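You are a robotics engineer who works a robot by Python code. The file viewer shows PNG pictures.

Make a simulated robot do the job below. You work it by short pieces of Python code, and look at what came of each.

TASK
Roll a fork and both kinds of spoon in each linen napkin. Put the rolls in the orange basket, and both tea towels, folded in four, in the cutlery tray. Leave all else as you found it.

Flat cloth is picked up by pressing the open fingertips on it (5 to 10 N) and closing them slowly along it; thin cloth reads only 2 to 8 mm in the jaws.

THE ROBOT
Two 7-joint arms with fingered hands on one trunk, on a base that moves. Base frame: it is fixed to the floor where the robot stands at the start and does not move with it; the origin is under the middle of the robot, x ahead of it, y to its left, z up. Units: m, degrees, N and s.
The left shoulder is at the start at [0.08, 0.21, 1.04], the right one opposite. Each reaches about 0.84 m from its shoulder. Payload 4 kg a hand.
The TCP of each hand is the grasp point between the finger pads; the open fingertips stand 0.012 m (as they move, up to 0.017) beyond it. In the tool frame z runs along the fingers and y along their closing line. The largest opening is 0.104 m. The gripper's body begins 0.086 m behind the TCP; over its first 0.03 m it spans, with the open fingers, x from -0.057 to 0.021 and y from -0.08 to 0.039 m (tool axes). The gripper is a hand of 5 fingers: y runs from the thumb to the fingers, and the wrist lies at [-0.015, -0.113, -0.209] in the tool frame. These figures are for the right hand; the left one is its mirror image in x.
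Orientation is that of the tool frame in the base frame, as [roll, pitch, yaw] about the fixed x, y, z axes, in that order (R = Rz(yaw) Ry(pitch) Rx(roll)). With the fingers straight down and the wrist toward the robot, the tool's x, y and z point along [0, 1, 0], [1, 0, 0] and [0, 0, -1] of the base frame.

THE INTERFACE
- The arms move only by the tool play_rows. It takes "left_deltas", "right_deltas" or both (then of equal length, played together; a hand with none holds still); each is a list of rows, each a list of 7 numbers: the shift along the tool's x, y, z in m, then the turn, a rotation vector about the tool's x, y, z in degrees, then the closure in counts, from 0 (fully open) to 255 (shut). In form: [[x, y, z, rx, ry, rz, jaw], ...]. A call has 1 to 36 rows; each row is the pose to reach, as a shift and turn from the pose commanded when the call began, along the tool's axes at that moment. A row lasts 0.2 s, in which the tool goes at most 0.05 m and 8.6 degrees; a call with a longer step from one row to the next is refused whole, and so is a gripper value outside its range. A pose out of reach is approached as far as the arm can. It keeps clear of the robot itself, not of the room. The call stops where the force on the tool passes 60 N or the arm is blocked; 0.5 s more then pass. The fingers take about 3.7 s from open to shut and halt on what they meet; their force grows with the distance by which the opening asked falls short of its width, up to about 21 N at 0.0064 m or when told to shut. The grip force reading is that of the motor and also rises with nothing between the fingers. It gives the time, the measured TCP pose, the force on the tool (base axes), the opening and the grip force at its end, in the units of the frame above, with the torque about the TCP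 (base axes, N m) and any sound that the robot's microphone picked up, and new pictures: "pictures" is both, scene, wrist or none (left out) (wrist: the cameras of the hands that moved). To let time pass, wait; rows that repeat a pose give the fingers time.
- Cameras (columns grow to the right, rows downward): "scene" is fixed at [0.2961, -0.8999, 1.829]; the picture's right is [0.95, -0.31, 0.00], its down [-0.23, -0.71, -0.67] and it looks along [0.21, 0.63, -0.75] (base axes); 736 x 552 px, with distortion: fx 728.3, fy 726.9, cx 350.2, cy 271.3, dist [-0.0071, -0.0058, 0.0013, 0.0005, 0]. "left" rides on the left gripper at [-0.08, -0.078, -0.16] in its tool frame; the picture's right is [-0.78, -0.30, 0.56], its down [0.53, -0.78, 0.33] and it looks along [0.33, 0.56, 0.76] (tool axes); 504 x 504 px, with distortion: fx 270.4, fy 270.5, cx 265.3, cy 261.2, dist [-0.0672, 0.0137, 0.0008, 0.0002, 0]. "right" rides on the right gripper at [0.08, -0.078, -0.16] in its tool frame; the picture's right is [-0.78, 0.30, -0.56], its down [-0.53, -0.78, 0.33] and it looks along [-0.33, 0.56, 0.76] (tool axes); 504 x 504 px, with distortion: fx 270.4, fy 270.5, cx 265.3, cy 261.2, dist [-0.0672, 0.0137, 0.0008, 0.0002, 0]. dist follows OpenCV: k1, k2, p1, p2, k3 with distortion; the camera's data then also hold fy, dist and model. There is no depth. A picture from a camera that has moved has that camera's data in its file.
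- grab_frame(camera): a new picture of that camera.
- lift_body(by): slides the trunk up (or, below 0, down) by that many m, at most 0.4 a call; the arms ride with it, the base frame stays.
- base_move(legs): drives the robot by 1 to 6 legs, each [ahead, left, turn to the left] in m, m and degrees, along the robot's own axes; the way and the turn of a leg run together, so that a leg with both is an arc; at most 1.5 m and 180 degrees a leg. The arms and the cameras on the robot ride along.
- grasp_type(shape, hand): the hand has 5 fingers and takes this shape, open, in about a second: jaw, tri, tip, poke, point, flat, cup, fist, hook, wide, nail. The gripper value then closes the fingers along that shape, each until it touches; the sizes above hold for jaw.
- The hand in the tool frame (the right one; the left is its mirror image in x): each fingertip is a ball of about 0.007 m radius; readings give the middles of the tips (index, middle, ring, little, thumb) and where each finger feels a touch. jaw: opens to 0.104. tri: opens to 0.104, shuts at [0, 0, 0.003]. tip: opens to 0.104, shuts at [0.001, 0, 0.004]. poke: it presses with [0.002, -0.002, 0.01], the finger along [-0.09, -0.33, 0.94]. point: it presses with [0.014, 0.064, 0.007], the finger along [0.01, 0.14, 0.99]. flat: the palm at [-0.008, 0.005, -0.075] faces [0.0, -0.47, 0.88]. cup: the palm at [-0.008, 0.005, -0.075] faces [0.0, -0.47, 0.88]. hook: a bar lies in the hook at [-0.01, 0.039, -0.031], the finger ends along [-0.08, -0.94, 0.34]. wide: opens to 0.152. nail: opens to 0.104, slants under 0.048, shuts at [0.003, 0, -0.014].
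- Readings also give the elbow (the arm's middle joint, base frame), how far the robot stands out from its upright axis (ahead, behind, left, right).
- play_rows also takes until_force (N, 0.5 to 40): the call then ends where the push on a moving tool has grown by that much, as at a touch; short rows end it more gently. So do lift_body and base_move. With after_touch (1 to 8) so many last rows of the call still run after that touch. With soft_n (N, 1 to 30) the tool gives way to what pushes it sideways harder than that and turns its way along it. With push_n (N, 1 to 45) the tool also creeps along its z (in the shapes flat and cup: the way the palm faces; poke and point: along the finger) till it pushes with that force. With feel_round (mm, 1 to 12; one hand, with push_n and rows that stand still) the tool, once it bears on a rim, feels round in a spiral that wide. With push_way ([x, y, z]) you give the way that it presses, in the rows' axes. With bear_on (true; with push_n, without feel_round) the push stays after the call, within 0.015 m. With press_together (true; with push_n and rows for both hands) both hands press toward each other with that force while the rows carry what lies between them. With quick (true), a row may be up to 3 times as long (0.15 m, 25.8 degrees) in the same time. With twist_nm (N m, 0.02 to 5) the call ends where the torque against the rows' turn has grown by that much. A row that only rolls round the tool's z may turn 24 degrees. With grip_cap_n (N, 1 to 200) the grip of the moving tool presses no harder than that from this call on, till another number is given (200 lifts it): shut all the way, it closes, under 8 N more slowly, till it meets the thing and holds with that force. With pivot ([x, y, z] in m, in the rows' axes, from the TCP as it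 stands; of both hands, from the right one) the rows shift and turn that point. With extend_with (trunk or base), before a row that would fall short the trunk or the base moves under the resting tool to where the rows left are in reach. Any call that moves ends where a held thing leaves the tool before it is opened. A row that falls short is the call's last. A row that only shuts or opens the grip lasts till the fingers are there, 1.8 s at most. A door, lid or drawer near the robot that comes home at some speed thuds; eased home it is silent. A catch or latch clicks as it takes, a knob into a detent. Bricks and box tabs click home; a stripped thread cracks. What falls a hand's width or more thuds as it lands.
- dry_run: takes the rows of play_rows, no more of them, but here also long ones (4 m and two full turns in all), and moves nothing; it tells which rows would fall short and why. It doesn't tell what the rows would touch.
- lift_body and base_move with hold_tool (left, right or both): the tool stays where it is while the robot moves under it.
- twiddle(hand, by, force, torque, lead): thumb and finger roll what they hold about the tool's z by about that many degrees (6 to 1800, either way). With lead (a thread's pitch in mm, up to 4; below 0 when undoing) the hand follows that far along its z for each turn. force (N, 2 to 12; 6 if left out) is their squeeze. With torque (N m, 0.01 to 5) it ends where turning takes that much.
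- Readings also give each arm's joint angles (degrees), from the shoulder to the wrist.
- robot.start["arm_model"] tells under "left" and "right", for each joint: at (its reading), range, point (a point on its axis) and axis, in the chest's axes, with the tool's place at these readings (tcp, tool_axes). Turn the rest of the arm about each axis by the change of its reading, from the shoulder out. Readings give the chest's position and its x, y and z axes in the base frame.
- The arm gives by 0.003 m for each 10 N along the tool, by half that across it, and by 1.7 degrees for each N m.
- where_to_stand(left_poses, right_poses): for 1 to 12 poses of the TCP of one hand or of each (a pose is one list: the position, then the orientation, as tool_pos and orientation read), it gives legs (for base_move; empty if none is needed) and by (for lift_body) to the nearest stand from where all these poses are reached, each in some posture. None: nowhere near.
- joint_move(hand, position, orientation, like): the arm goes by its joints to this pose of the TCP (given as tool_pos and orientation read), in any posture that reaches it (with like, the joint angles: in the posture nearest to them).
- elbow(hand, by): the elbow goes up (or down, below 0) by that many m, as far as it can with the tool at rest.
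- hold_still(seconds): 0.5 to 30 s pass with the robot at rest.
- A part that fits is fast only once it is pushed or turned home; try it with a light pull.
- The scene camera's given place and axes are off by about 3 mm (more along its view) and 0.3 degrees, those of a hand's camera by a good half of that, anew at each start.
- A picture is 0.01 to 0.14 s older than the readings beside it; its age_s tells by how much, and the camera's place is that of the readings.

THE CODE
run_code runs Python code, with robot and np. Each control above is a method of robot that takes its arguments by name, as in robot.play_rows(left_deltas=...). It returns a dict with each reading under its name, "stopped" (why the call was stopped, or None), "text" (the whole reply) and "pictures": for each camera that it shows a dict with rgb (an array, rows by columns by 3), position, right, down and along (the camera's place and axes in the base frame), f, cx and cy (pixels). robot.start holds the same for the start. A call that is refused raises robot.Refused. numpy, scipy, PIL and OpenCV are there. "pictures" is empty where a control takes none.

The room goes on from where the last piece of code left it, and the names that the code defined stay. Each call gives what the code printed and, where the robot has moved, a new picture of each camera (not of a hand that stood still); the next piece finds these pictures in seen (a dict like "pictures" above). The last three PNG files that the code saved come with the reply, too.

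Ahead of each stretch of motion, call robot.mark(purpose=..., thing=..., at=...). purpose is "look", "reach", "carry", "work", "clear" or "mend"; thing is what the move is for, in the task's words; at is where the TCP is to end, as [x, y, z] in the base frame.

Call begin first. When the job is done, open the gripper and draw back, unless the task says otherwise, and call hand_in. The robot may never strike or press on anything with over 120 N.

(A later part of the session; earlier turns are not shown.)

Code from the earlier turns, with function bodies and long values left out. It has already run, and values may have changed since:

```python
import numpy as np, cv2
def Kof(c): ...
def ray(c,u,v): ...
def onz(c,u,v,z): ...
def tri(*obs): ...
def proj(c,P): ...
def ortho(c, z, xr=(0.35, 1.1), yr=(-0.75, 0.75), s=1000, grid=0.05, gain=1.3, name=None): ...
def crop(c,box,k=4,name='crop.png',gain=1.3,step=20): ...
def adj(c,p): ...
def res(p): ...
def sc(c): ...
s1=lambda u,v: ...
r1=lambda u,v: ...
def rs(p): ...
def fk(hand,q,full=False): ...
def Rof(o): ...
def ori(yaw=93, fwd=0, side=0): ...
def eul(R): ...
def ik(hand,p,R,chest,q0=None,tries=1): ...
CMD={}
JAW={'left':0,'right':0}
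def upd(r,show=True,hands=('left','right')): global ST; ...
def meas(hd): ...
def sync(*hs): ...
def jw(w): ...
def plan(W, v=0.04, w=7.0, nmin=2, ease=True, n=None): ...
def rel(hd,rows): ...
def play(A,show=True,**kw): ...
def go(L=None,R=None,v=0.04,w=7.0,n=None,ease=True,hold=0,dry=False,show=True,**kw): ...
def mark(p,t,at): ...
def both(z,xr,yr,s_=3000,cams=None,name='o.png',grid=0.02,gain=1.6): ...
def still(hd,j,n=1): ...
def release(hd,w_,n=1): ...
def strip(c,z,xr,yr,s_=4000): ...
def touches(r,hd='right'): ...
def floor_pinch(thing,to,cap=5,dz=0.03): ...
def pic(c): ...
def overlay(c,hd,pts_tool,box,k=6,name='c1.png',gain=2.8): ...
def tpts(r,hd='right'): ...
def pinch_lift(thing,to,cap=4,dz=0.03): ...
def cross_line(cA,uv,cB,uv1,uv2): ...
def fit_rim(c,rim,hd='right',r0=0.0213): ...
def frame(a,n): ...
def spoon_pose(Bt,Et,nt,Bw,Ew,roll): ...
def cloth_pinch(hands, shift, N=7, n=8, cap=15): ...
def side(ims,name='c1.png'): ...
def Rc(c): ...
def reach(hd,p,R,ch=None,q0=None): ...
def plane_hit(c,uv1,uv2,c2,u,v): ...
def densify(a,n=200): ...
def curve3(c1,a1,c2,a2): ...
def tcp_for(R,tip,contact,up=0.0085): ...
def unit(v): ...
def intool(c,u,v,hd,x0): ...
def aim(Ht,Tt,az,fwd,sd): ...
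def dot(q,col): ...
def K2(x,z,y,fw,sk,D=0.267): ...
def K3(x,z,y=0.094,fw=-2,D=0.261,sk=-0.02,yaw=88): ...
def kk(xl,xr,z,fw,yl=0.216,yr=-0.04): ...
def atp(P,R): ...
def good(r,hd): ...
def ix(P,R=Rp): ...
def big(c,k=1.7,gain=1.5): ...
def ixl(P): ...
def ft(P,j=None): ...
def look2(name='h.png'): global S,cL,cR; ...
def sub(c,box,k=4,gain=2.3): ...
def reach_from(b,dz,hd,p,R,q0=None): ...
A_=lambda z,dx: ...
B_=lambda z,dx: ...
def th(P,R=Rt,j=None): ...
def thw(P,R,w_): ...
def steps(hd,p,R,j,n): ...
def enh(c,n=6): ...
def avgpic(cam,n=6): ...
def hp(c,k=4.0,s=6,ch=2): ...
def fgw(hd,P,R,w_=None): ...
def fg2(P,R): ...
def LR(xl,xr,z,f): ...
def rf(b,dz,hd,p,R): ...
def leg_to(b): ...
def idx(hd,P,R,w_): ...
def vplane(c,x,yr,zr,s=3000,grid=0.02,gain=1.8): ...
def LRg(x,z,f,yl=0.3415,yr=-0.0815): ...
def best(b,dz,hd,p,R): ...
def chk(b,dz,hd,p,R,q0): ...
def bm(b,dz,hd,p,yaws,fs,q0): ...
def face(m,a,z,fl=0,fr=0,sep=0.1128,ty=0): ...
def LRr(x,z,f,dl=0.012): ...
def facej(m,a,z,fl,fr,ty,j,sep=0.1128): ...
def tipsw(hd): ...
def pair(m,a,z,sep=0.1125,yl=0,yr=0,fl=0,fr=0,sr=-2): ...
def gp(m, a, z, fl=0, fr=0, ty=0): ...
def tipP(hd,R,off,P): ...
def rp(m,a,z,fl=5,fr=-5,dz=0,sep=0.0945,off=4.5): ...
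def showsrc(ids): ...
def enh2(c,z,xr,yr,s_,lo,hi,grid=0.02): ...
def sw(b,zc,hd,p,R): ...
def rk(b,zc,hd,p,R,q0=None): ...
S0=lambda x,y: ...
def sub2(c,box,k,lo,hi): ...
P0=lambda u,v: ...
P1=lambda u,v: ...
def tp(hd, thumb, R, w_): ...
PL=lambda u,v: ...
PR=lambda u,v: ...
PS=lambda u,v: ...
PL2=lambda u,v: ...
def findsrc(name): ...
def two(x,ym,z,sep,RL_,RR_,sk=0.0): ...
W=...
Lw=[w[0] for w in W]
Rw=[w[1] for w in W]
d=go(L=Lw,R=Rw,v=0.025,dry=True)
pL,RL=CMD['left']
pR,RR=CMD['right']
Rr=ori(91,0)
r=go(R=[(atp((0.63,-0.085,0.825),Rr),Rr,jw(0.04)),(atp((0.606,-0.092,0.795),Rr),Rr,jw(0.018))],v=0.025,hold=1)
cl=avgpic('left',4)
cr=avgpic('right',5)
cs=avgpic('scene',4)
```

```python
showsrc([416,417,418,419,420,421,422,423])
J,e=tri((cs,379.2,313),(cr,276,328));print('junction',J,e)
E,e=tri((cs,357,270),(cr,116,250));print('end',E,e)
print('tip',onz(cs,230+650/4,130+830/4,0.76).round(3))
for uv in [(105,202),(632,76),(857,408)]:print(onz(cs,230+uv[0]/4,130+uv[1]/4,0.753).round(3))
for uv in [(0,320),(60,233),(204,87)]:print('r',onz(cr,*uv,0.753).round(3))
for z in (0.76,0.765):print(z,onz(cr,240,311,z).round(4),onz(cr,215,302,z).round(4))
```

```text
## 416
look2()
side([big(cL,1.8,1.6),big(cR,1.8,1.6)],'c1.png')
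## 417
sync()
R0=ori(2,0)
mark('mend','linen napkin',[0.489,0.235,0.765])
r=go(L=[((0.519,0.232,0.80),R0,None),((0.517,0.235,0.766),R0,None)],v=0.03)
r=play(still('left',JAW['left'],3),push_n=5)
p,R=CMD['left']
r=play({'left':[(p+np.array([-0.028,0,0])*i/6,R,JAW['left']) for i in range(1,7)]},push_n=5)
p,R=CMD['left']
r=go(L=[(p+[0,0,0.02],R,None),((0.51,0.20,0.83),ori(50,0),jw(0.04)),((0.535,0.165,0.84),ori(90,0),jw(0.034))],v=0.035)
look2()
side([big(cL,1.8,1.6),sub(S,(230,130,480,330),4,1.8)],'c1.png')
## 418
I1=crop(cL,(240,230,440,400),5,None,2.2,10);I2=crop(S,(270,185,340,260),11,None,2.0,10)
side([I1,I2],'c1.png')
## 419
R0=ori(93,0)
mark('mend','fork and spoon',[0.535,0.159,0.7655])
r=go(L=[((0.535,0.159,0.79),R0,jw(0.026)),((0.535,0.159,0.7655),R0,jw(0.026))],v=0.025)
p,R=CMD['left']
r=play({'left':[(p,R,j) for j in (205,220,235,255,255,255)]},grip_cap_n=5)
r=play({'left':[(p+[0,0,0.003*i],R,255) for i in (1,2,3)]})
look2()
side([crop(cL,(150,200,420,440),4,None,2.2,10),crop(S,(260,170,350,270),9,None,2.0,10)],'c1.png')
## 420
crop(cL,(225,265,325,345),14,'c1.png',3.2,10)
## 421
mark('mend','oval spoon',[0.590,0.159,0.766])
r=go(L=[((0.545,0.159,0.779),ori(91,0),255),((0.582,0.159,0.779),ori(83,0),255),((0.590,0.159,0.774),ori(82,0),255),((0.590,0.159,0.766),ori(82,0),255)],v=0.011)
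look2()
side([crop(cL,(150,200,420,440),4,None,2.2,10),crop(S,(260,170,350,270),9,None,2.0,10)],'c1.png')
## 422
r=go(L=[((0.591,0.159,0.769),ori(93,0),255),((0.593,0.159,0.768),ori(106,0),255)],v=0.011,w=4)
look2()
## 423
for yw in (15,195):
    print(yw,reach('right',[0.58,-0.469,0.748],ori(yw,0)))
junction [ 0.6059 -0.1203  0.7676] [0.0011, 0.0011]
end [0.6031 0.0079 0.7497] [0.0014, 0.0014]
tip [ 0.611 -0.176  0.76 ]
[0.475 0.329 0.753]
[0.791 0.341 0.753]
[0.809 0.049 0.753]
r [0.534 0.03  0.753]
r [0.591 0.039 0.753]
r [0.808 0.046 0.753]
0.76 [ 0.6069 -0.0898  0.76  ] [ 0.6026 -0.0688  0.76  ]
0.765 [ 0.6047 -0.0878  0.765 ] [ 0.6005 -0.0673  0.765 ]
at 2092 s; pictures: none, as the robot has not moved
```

```python
Rr=ori(91,0)
P=np.array([0.6060,-0.1095,0.7638])
mark('reach','oval spoon',atp(P,Rr))
r=go(R=[(atp(P+[0,0.002,0.012],Rr),Rr,jw(0.014)),(atp(P,Rr),Rr,jw(0.014))],v=0.01,show=False)
p,R=CMD['right']
r=play({'right':[(p,R,j) for j in (240,255,255,255)]},grip_cap_n=6)
mark('carry','oval spoon',[0.585,0.17,0.765])
r=play({'right':[(p+[0,0,0.005*i],R,255) for i in range(1,6)]})
print(r['right_fingertips'])
cr=avgpic('right',5);cs=avgpic('scene',4)
side([sub2(cr,(80,200,340,380),4,10,130),sub2(cs,(330,250,420,350),8,10,150)],'a.png')
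```

```text
t 2095.8 stopped: None
  right [0.6063, -0.113, 0.7491] [179.8, -0.1, 91.1] F [-1.9, -0.1, -0.6] w 0.0 gf 6.2 q [48.9, 71.1, -110.1, 95.1, 32.3, -53.1, 68.3] el [0.327, -0.37, 1.041]
  > left_mean force: [-0.25, -0.67, 0.79]
  > right_mean force: [-1.76, -0.05, -0.68]
  > right joints allow a turn about the tool's z of: [150.0, -30.0]
  > stops so far: 1, the hardest at 63 N
t 2097.7 stopped: None
  right [0.6061, -0.1123, 0.7745] [179.8, -0.1, 91.1] F [0.4, -0.4, -2.3] w 0.0 gf 2.8 q [49.2, 73.8, -107.6, 97.8, 35.8, -55.7, 67.0] el [0.328, -0.374, 1.053]
  > right joints allow a turn about the tool's z of: [140.0, -30.0]
  > stops so far: 1, the hardest at 63 N
[[0.004, 0.0032, -0.0138], [-0.0079, -0.0038, -0.0539], [-0.0247, -0.0061, -0.0611], [-0.0372, -0.0066, -0.0666], [0.0022, -0.0076, -0.0168]]
at 2098 s; pictures: scene, right, a.png
```

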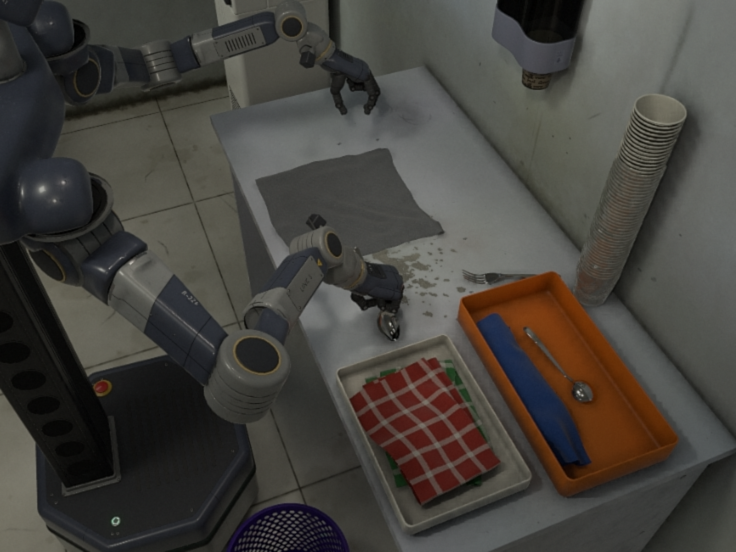

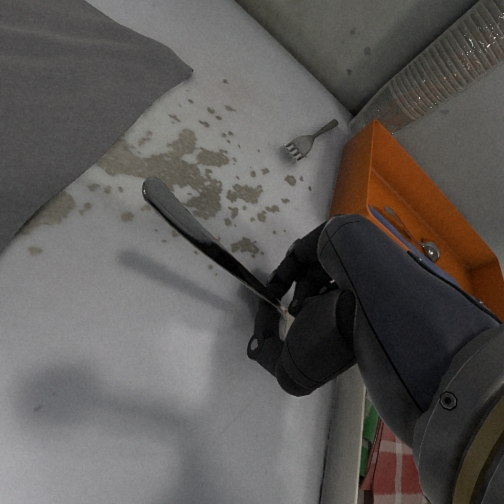

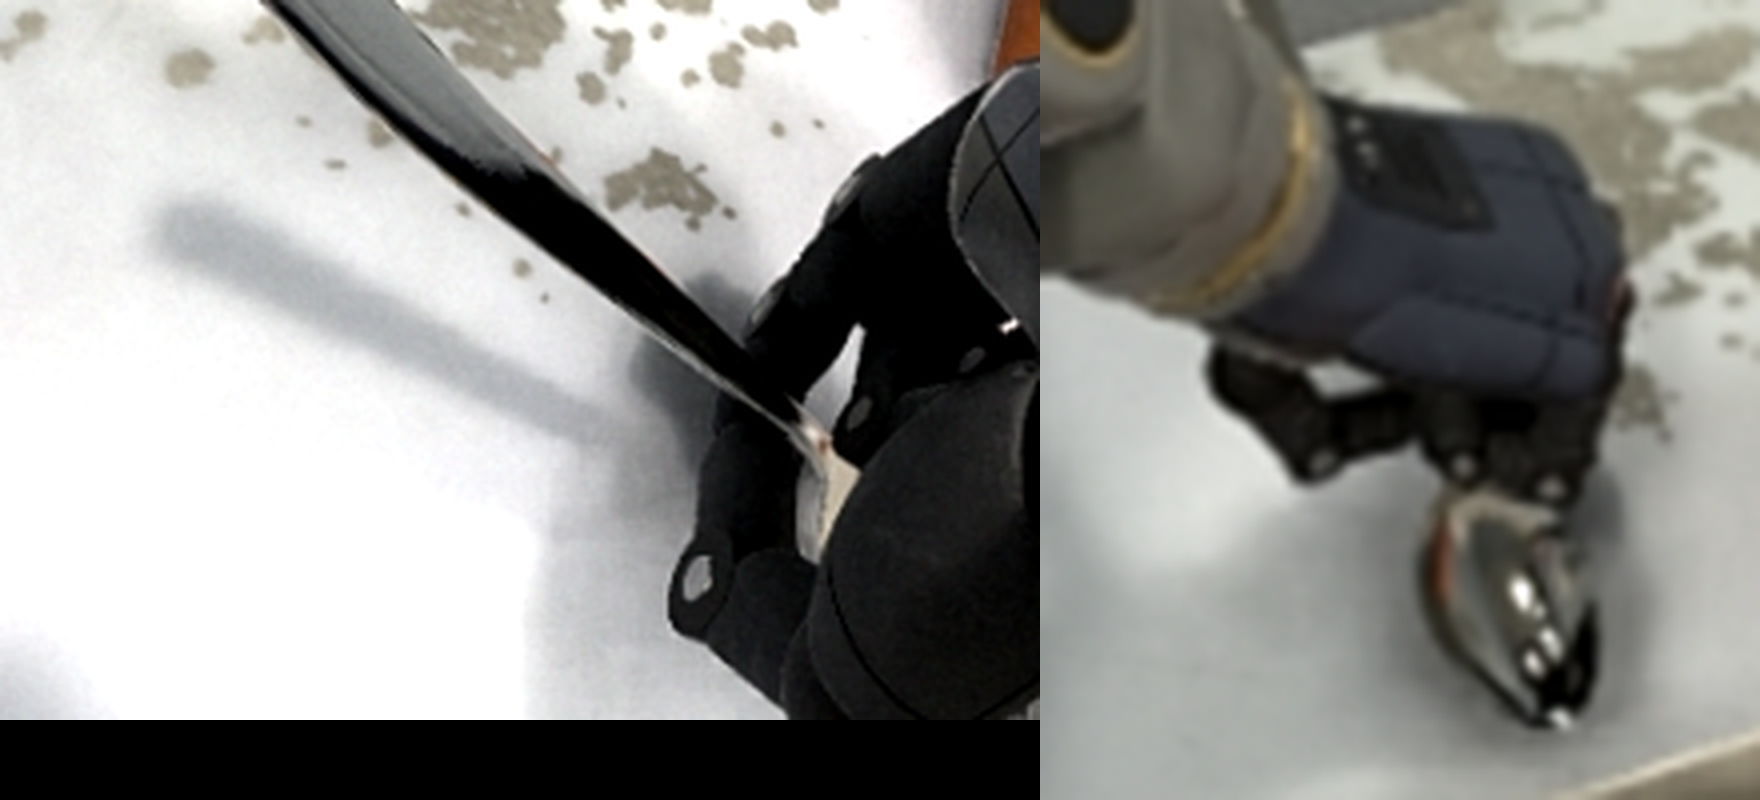

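```python
mark('mend','oval spoon',[0.606,-0.100,0.767])
p,R=CMD['right']
r=play({'right':[(p+[0,0,-0.005*i],R,255) for i in range(1,6)]+[(p+[0,0,-0.025],R,jw(0.016))]},show=False)
r=go(R=[((0.606,-0.106,0.785),R,jw(0.02))],v=0.015,show=False)
r=robot.grasp_type(shape='tri',hand='right');upd(r,False);JAW['right']=0;sync('right')
r=go(R=[((0.605,-0.10,0.782),ori(91,1),jw(0.016))],v=0.015,hold=1)
cr=avgpic('right',5);cs=avgpic('scene',4)
side([sub2(cr,(80,200,340,380),4,10,130),sub2(cs,(330,250,420,350),8,10,150)],'a.png')
```

```text
t 2106.2 stopped: None
  right [0.6052, -0.0999, 0.782] [179.0, 0.2, 90.6] F [-0.7, 0.6, -0.7] w 0.0169 gf 0.1 q [47.3, 74.2, -107.0, 99.1, 34.4, -58.4, 69.9] el [0.336, -0.369, 1.054]
  > right joints allow a turn about the tool's z of: [140.0, -30.0]
  > stops so far: 1, the hardest at 63 N
at 2106 s; pictures: scene, right, a.png
```

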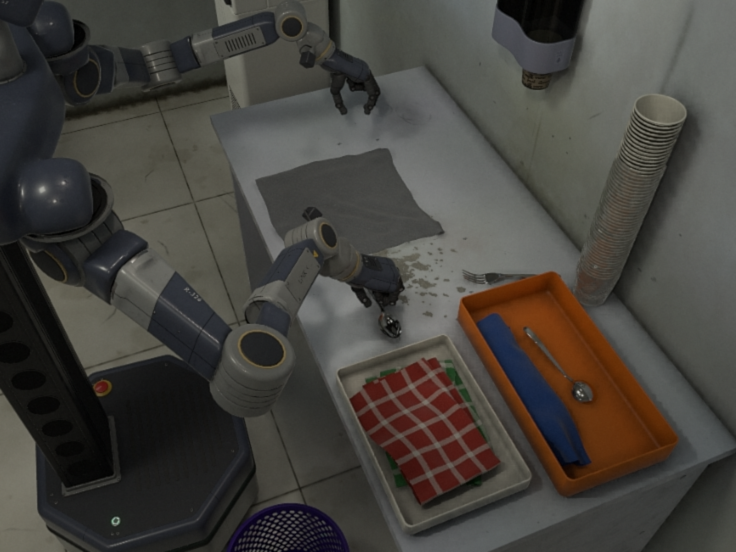

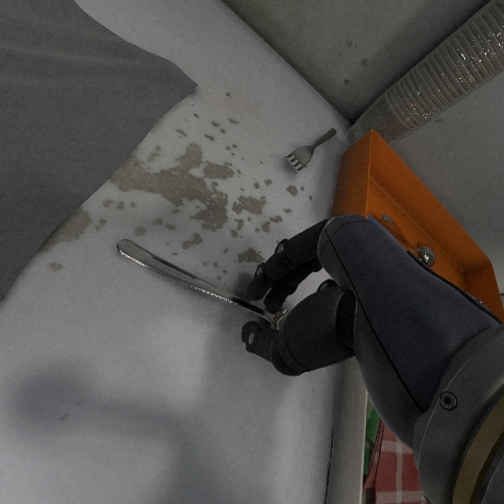

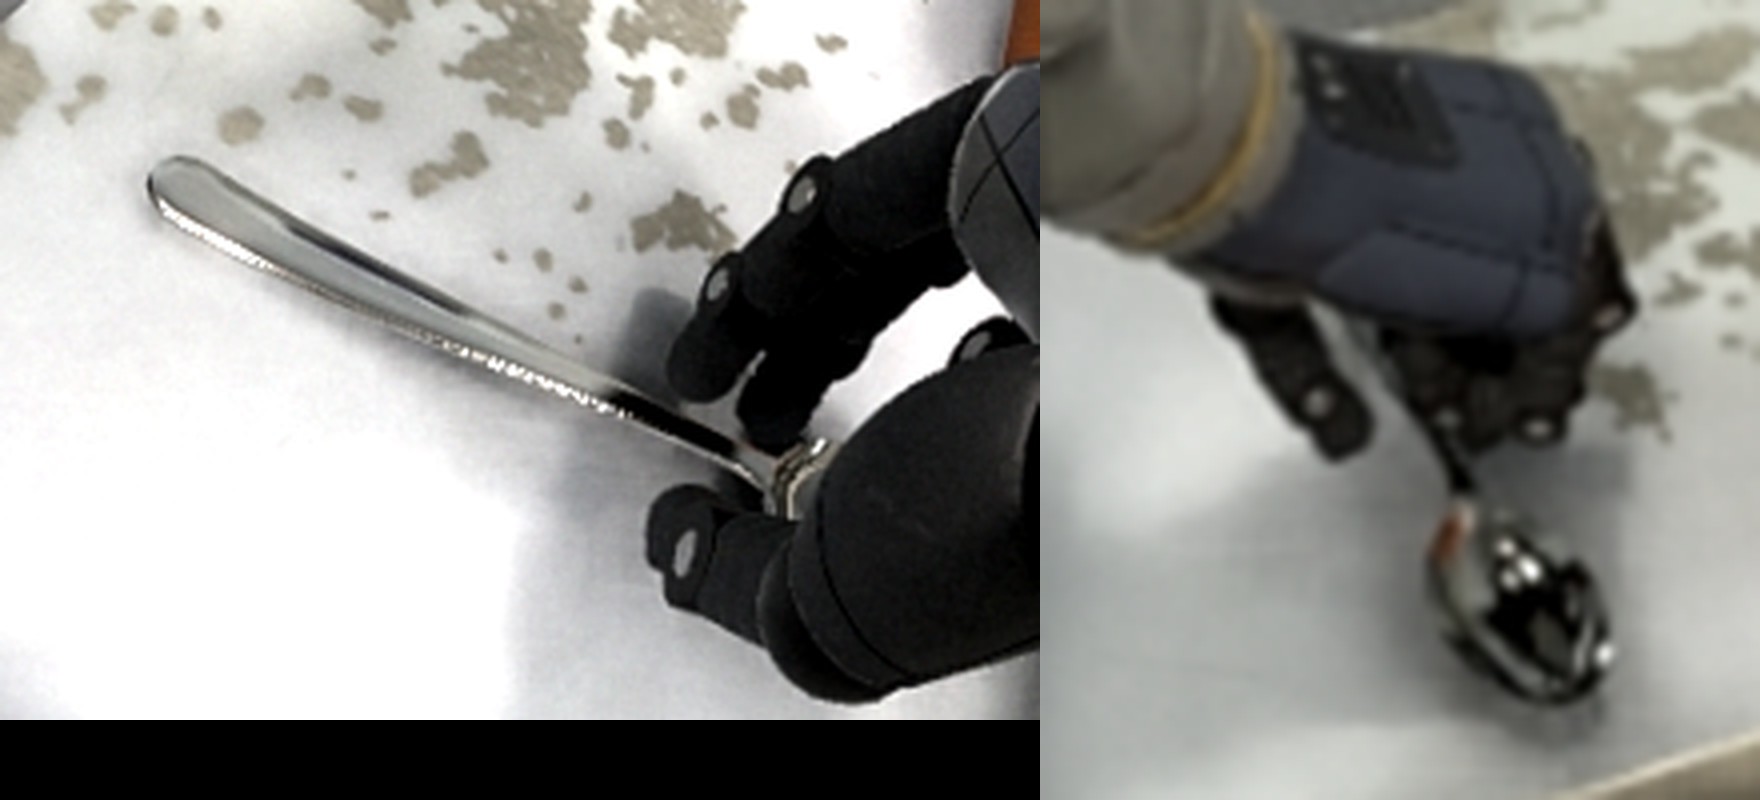

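```python
J,e=tri((cs,383.1,312.5),(cr,272,318));print('junction',J,e)
E=onz(cr,117,245,0.752);print(E)
u=(E-J)*[1,1,0];u/=np.linalg.norm(u);yaw=np.degrees(np.arctan2(u[1],u[0]));print(yaw)
g=J+u*0.0195;g[2]=0.7655;g[0]-=0.002;print(g)
Rg=ori(yaw,1,-4)
mark('reach','oval spoon',g)
r=go(R=[(g+[0,0,0.009],Rg,jw(0.014)),(g,Rg,jw(0.014))],v=0.008,show=False)
p,R=CMD['right']
r=play({'right':[(p,R,j) for j in (238,255,255,255)]},grip_cap_n=8)
print(r['right_fingertips'])
if touches(r)>=3:
    mark('carry','oval spoon',[0.585,0.17,0.768])
    r=play({'right':[(p+[0,0,0.005*i],R,255) for i in range(1,6)]})
    print(r['right_fingertips'])
cr=avgpic('right',5);cs=avgpic('scene',4)
side([sub2(cr,(80,200,340,380),4,10,130),sub2(cs,(330,250,420,350),8,10,150)],'a.png')
```

```text
junction [ 0.613  -0.1205  0.766 ] [0.0005, 0.0005]
[0.60506677 0.00443627 0.752     ]
93.63330277402711
[ 0.60976427 -0.10103919  0.7655    ]
t 2109.7 stopped: None
  right [0.6098, -0.1008, 0.7652] [179.1, 4.1, 93.2] F [-1.1, 0.1, -0.9] w 0.0015 gf 4.9 q [44.8, 73.4, -108.8, 96.3, 32.3, -58.1, 68.0] el [0.345, -0.36, 1.051]
  > left_mean force: [-0.2, -0.75, 0.89]
  > right_mean force: [-1.0, -0.05, -0.9]
  > right joints allow a turn about the tool's z of: [140.0, -30.0]
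  > stops so far: 1, the hardest at 63 N
[[0.0091, 0.0057, 0.0039], [-0.0092, 0.0041, 0.0043], [-0.0253, -0.0074, -0.0546], [-0.036, -0.0088, -0.0618], [-0.0001, -0.0108, 0.0019]]
at 2110 s; pictures: scene, right, a.png
```

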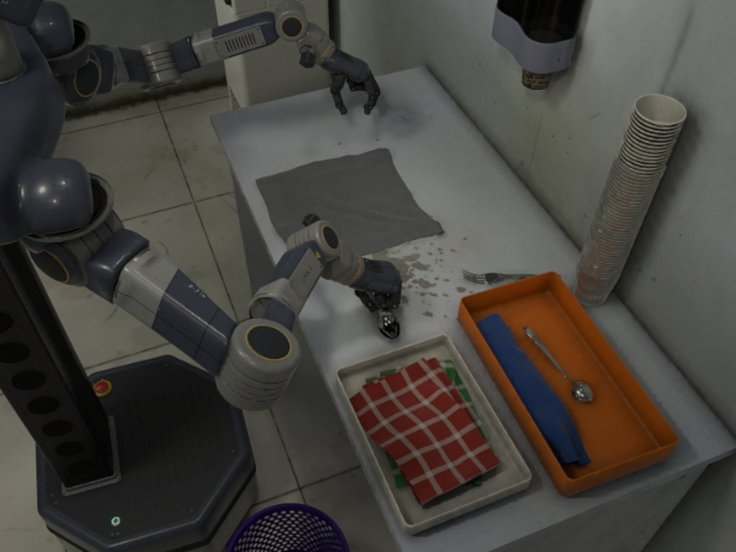

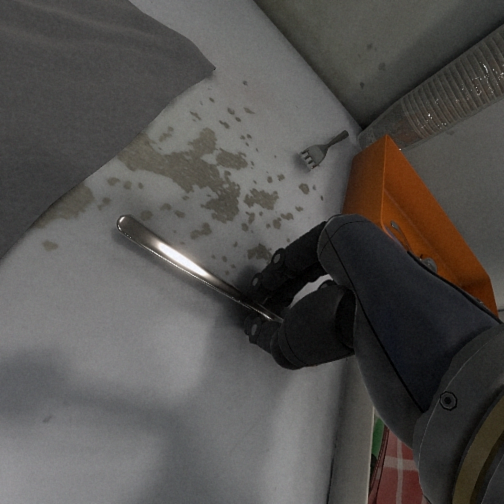

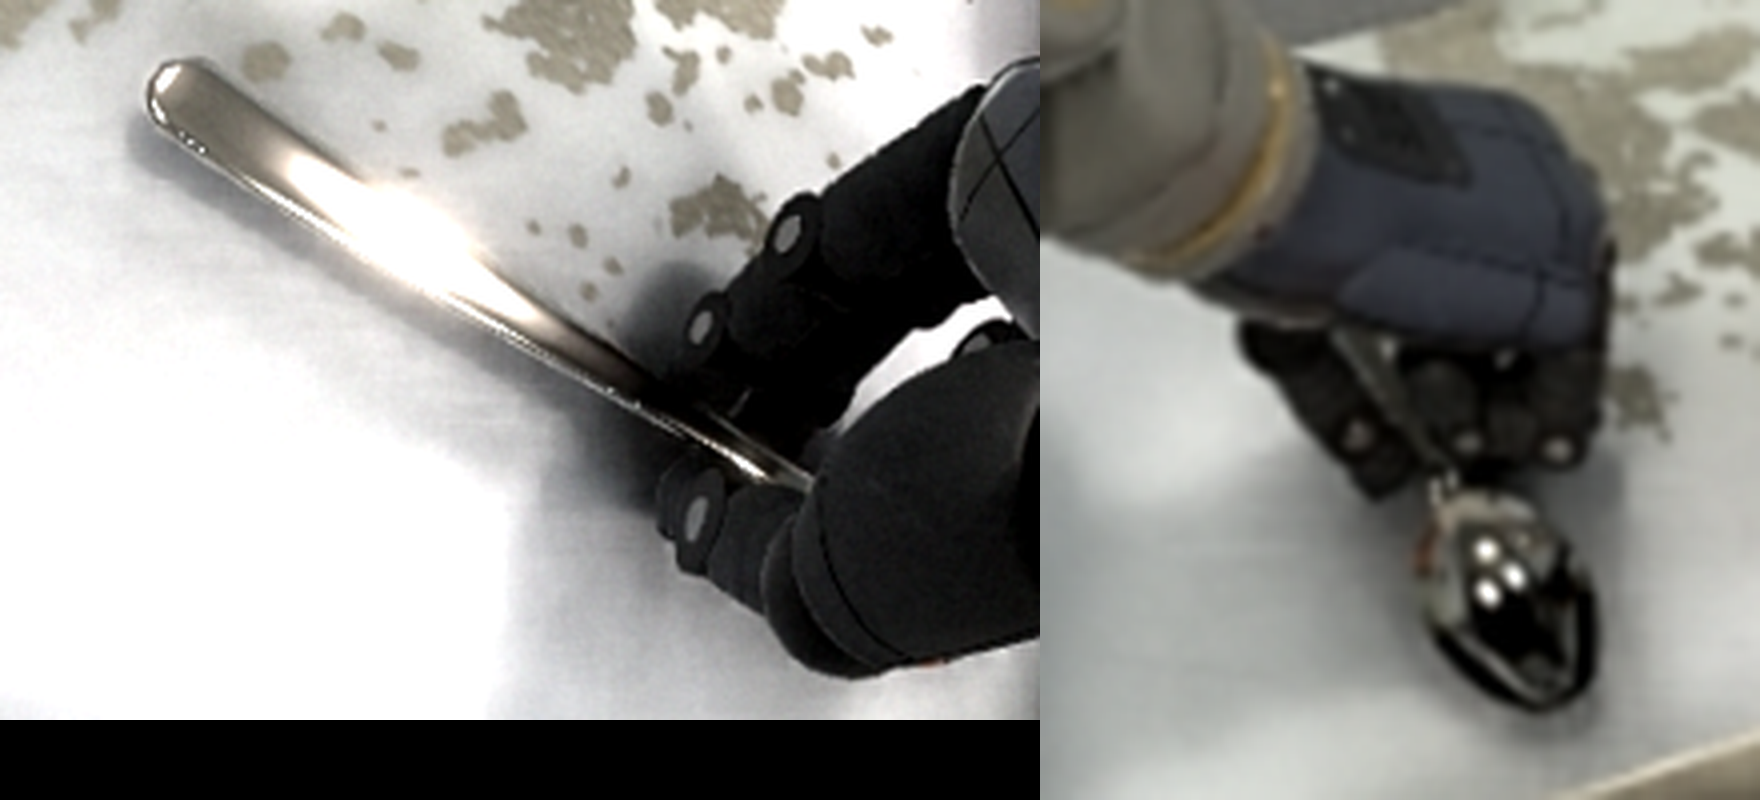

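```python
p,R=CMD['right']
mark('mend','oval spoon',p+[0,0,0.0036])
r=play({'right':[(p,R,jw(0.013)),(p+[-0.001,0,0.0036],ori(93.3,1,-2),jw(0.013)),(p+[-0.001,0,0.0036],ori(93.3,1,-2),jw(0.013))]},show=False)
cr=avgpic('right',4);cs=avgpic('scene',4)
print(tipsw('right'))
side([sub2(cr,(80,200,340,380),4,10,130),sub2(cs,(330,250,420,350),8,10,150)],'a.png')
```

```text
[[0.6223, -0.0926, 0.7659], [0.623, -0.1093, 0.7665], [0.5949, -0.1011, 0.7659]]
at 2111 s; pictures: scene, right, a.png
```

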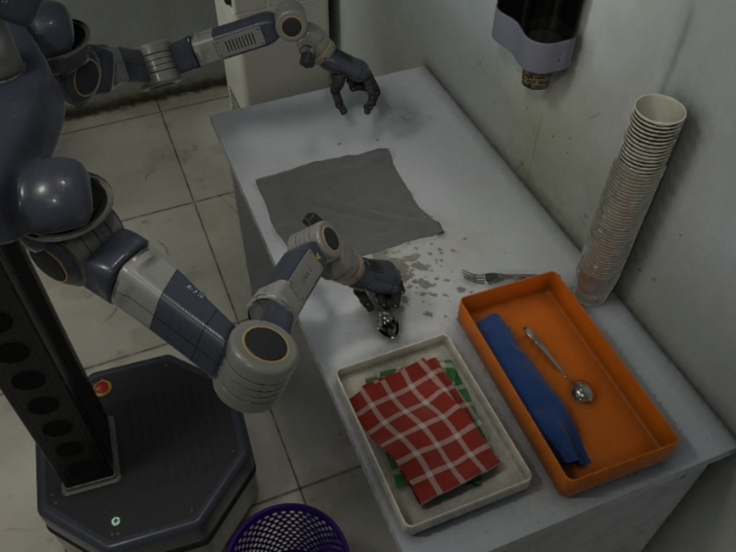

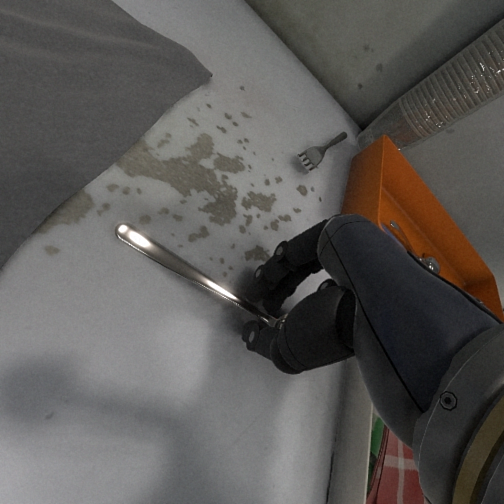

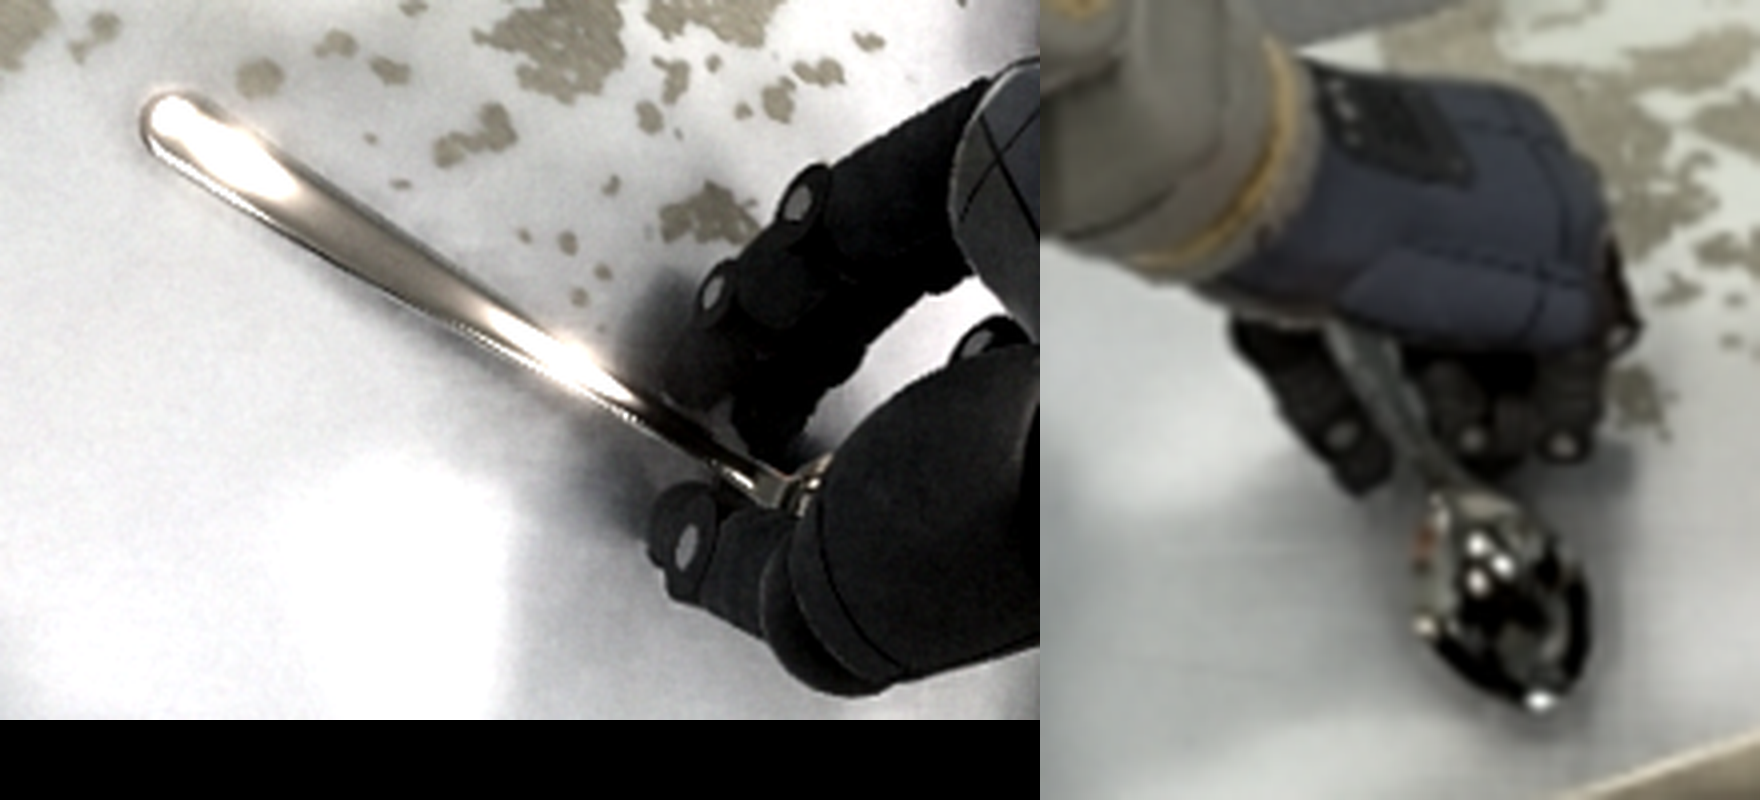

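```python
p,R=CMD['right']
r=play({'right':[(p+[0.001,0,-0.0005],R,j) for j in (238,255,255,255)]},grip_cap_n=7)
print(r['right_fingertips'])
if touches(r)>=3:
    p,R=CMD['right']
    mark('carry','oval spoon',[0.585,0.17,0.768])
    r=play({'right':[(p+[0,0,0.005*i],R,255) for i in range(1,6)]})
    print(r['right_fingertips'])
cr=avgpic('right',5);cs=avgpic('scene',4)
side([sub2(cr,(80,200,340,380),4,10,130),sub2(cs,(330,250,420,350),8,10,150)],'a.png')
```

```text
t 2113.0 stopped: None
  right [0.6104, -0.1011, 0.7691] [179.1, 2.5, 93.2] F [-1.9, -0.3, -0.9] w 0.0011 gf 7.1 q [45.7, 73.8, -108.7, 96.5, 33.6, -56.5, 67.7] el [0.342, -0.363, 1.054]
  > left_mean force: [-0.3, -0.42, 0.27]
  > right_mean force: [-1.83, -0.09, -0.97]
  > right_touch: [[0.009, 0.002, 0.0038], [-0.0099, 0.0015, 0.004], -, -, [-0.0003, -0.0045, 0.0037]]
  > right joints allow a turn about the tool's z of: [140.0, -30.0]
  > stops so far: 1, the hardest at 63 N
[[0.0089, 0.0074, 0.0042], [-0.0091, 0.0071, 0.0041], [-0.0242, -0.0064, -0.0638], [-0.0356, -0.007, -0.0687], [0.0005, -0.0105, 0.0024]]
t 2114.4 stopped: None
  right [0.6099, -0.1011, 0.7937] [179.1, 2.5, 93.3] F [0.0, 0.7, -2.8] w 0.0009 gf 6.7 q [46.2, 76.4, -106.1, 98.9, 37.0, -58.8, 66.2] el [0.342, -0.367, 1.066]
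  > right_touch: [[0.0082, 0.001, 0.0053], [-0.0097, 0.0019, 0.0051], -, -, [0.0002, -0.0053, 0.0055]]
  > right joints allow a turn about the tool's z of: [140.0, -30.0]
  > stops so far: 1, the hardest at 63 N
[[0.0089, 0.0074, 0.0042], [-0.0091, 0.0071, 0.0041], [-0.0248, -0.0049, -0.0649], [-0.0363, -0.0062, -0.0723], [0.0005, -0.0105, 0.0024]]
at 2114 s; pictures: scene, right, a.png
```

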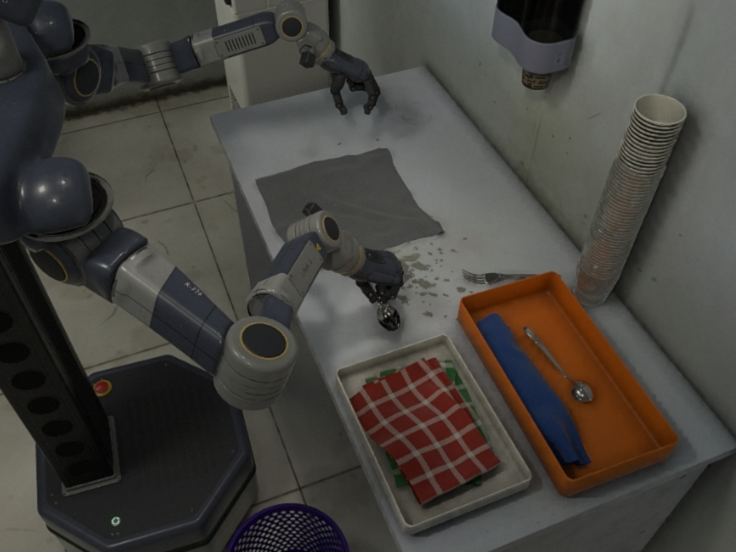

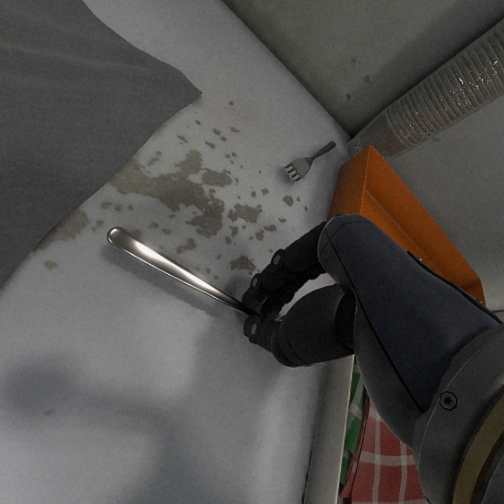

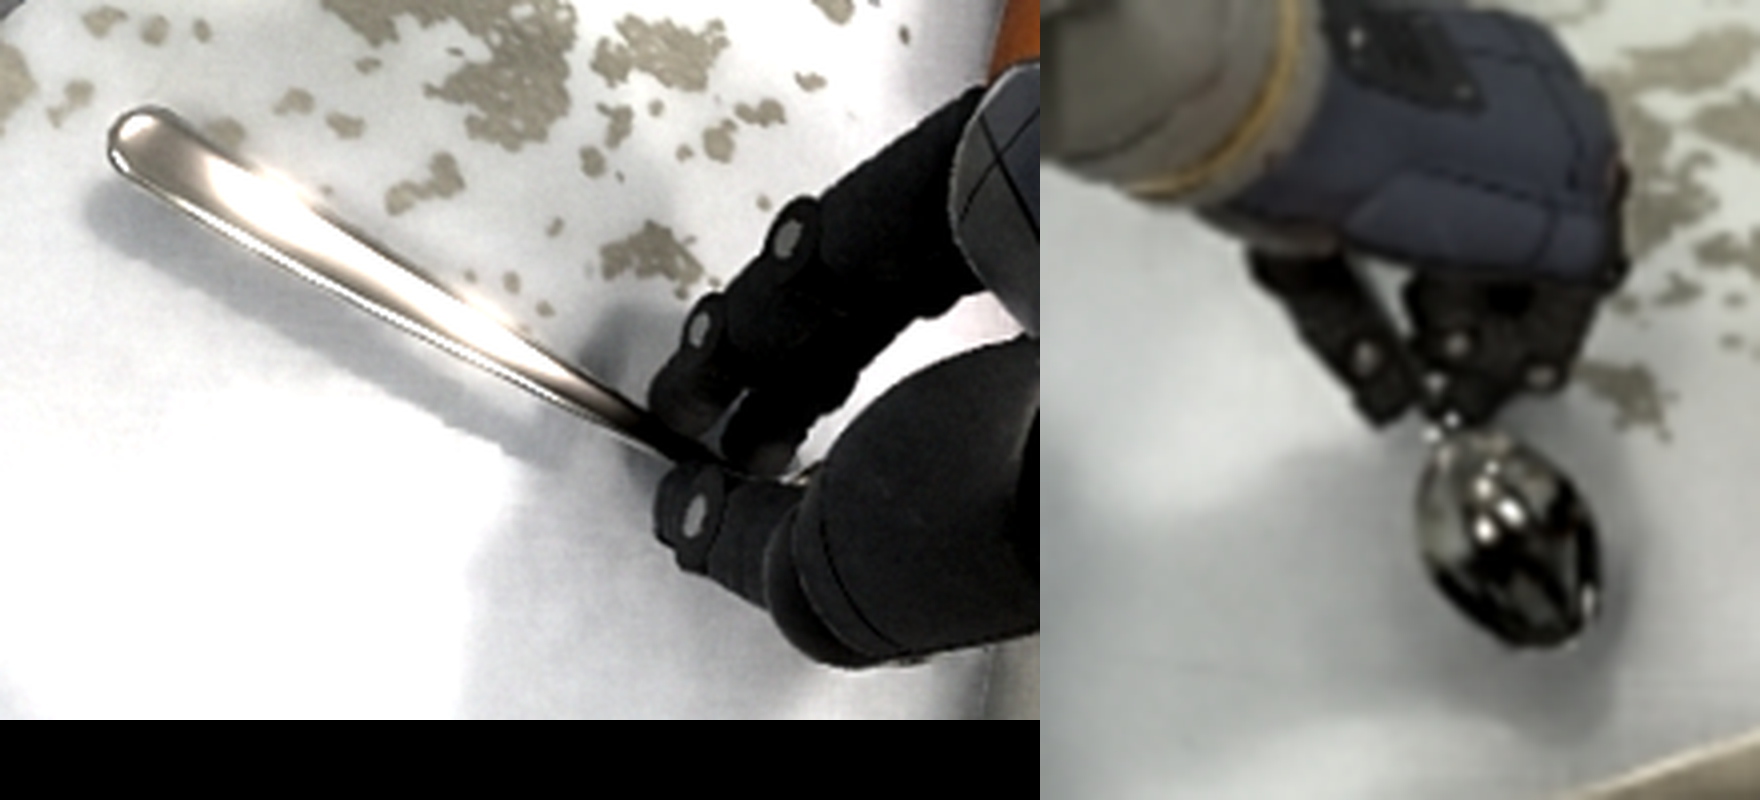

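```python
p,R=CMD['right']
g=np.array([0.587,0.170,0.7725])
mark('carry','oval spoon',g)
r=go(R=[((0.602,-0.04,0.805),R,255),((0.59,0.12,0.80),R,255),(g+[0,-0.002,0.012],R,255),(g,R,255)],v=0.02,show=False)
print(touches(r))
mark('clear','oval spoon',[0.60,0.10,0.86])
r=play({'right':[(g,R,jw(0.008)),(g,R,jw(0.016))]},show=False)
r=go(R=[(g+[0,0.002,0.03],R,jw(0.02)),((0.60,0.12,0.87),ori(95,4,0),jw(0.03))],v=0.02)
cr=avgpic('right',5);cs=avgpic('scene',4)
side([big(cr,1.8,1.8),sub2(cs,(240,130,460,300),4,10,150)],'a.png')
```

```text
3
t 2122.2 stopped: None
  right [0.6011, 0.1199, 0.87] [176.0, 0.3, 95.0] F [-2.1, 1.1, -2.3] w 0.0286 gf 0.1 q [8.2, 79.2, -91.4, 89.6, 38.7, -80.0, 80.3] el [0.444, -0.205, 1.076]
  > right joints allow a turn about the tool's z of: [120.0, -160.0]
  > stops so far: 1, the hardest at 63 N
at 2122 s; pictures: scene, right, a.png
```

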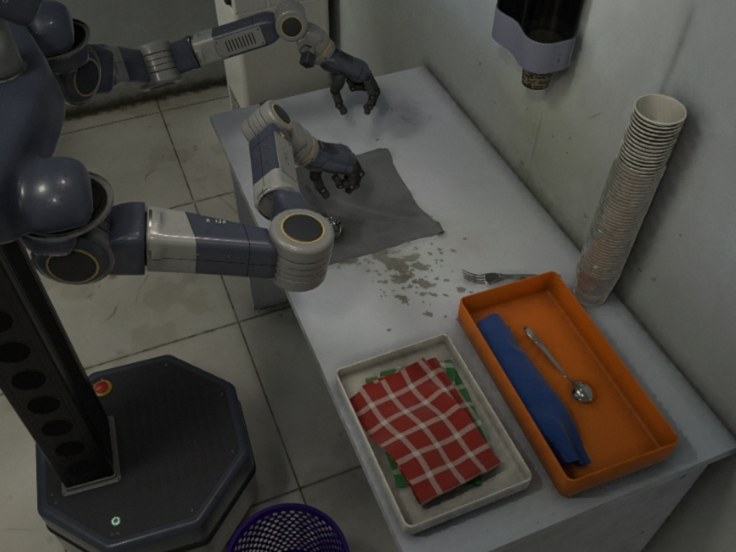

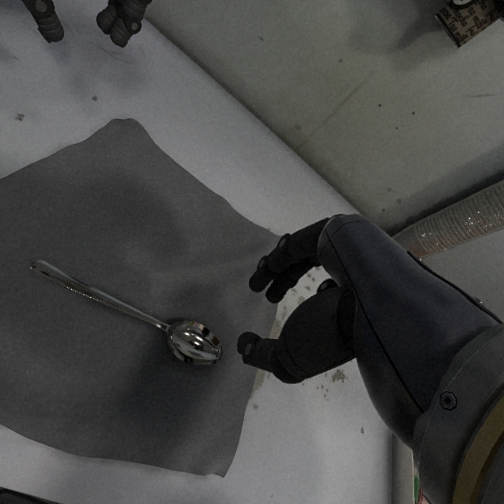

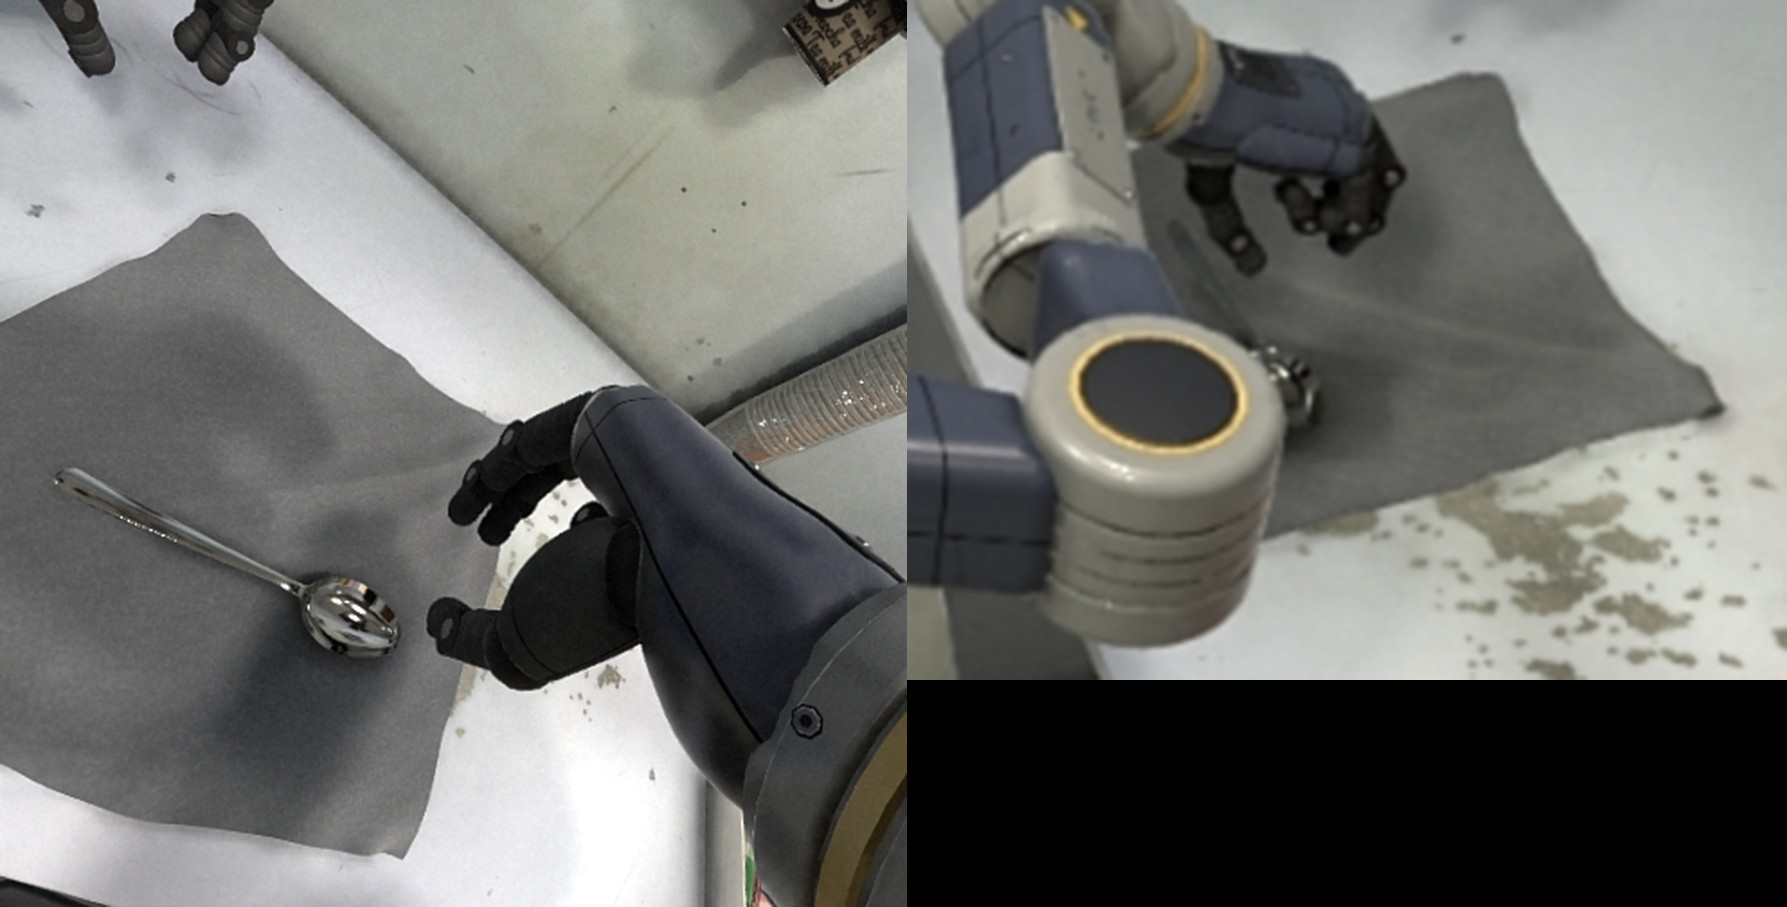

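```python
cs=avgpic('scene',8);cl=avgpic('left',5)
side([sub2(cs,(450,250,570,300),8,15,160),sub2(cs,(510,310,610,420),7,15,160)],'a.png')
print('oval J',onz(cr,167,327,0.769).round(4),'end',onz(cr,30,264,0.755).round(4),'tip',onz(cr,222,354,0.763).round(4))
print('near edge',[onz(cr,*uv,0.753).round(3) for uv in [(0,425),(100,460),(223,477)]])
print('cup bottom',tri((cs,535,89),(cr,478,35)))
for b in [(0.288,0.11,-18),(0.26,0.10,-15),(0.24,0.10,-12)]:
    print(b,round(np.hypot(b[0]-0.34,b[1]+0.32),3))
    print('  L',rk(b,1.132,'left',[0.872,-0.10,0.768],ori(-15,1,10)))
    print('  R',rk(b,1.132,'right',[0.87,-0.335,0.768],ori(102,2,0)))
```

```text
oval J [0.59   0.1542 0.769 ] end [0.5762 0.2777 0.755 ] tip [0.5986 0.0904 0.763 ]
near edge [array([0.477, 0.213, 0.753]), array([0.481, 0.141, 0.753]), array([0.504, 0.035, 0.753])]
cup bottom (array([0.9691, 0.0767, 1.0567]), [0.0052, 0.0052])
(0.288, 0.11, -18) 0.433
  L (0.0, 39, [5, 60, -55, 41, 76, -62, -71], [0.68, 0.24, 0.97])
  R (0.0, 39, [31, 62, -63, 41, 72, -51, -33], [0.46, -0.32, 0.99])
(0.26, 0.1, -15) 0.428
  L (0.0, 22, [-4, 65, -47, 24, 77, -63, -82], [0.65, 0.21, 1.0])
  R (0.0, 34, [29, 64, -61, 36, 73, -50, -34], [0.46, -0.32, 0.99])
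(0.24, 0.1, -12) 0.432
  L (0.0765, 0, [-17, 77, -35, 2, 77, -62, -99], [0.62, 0.16, 1.05])
  R (0.0, 30, [30, 65, -59, 32, 74, -50, -36], [0.46, -0.31, 1.0])
at 2122 s; pictures: a.png
```

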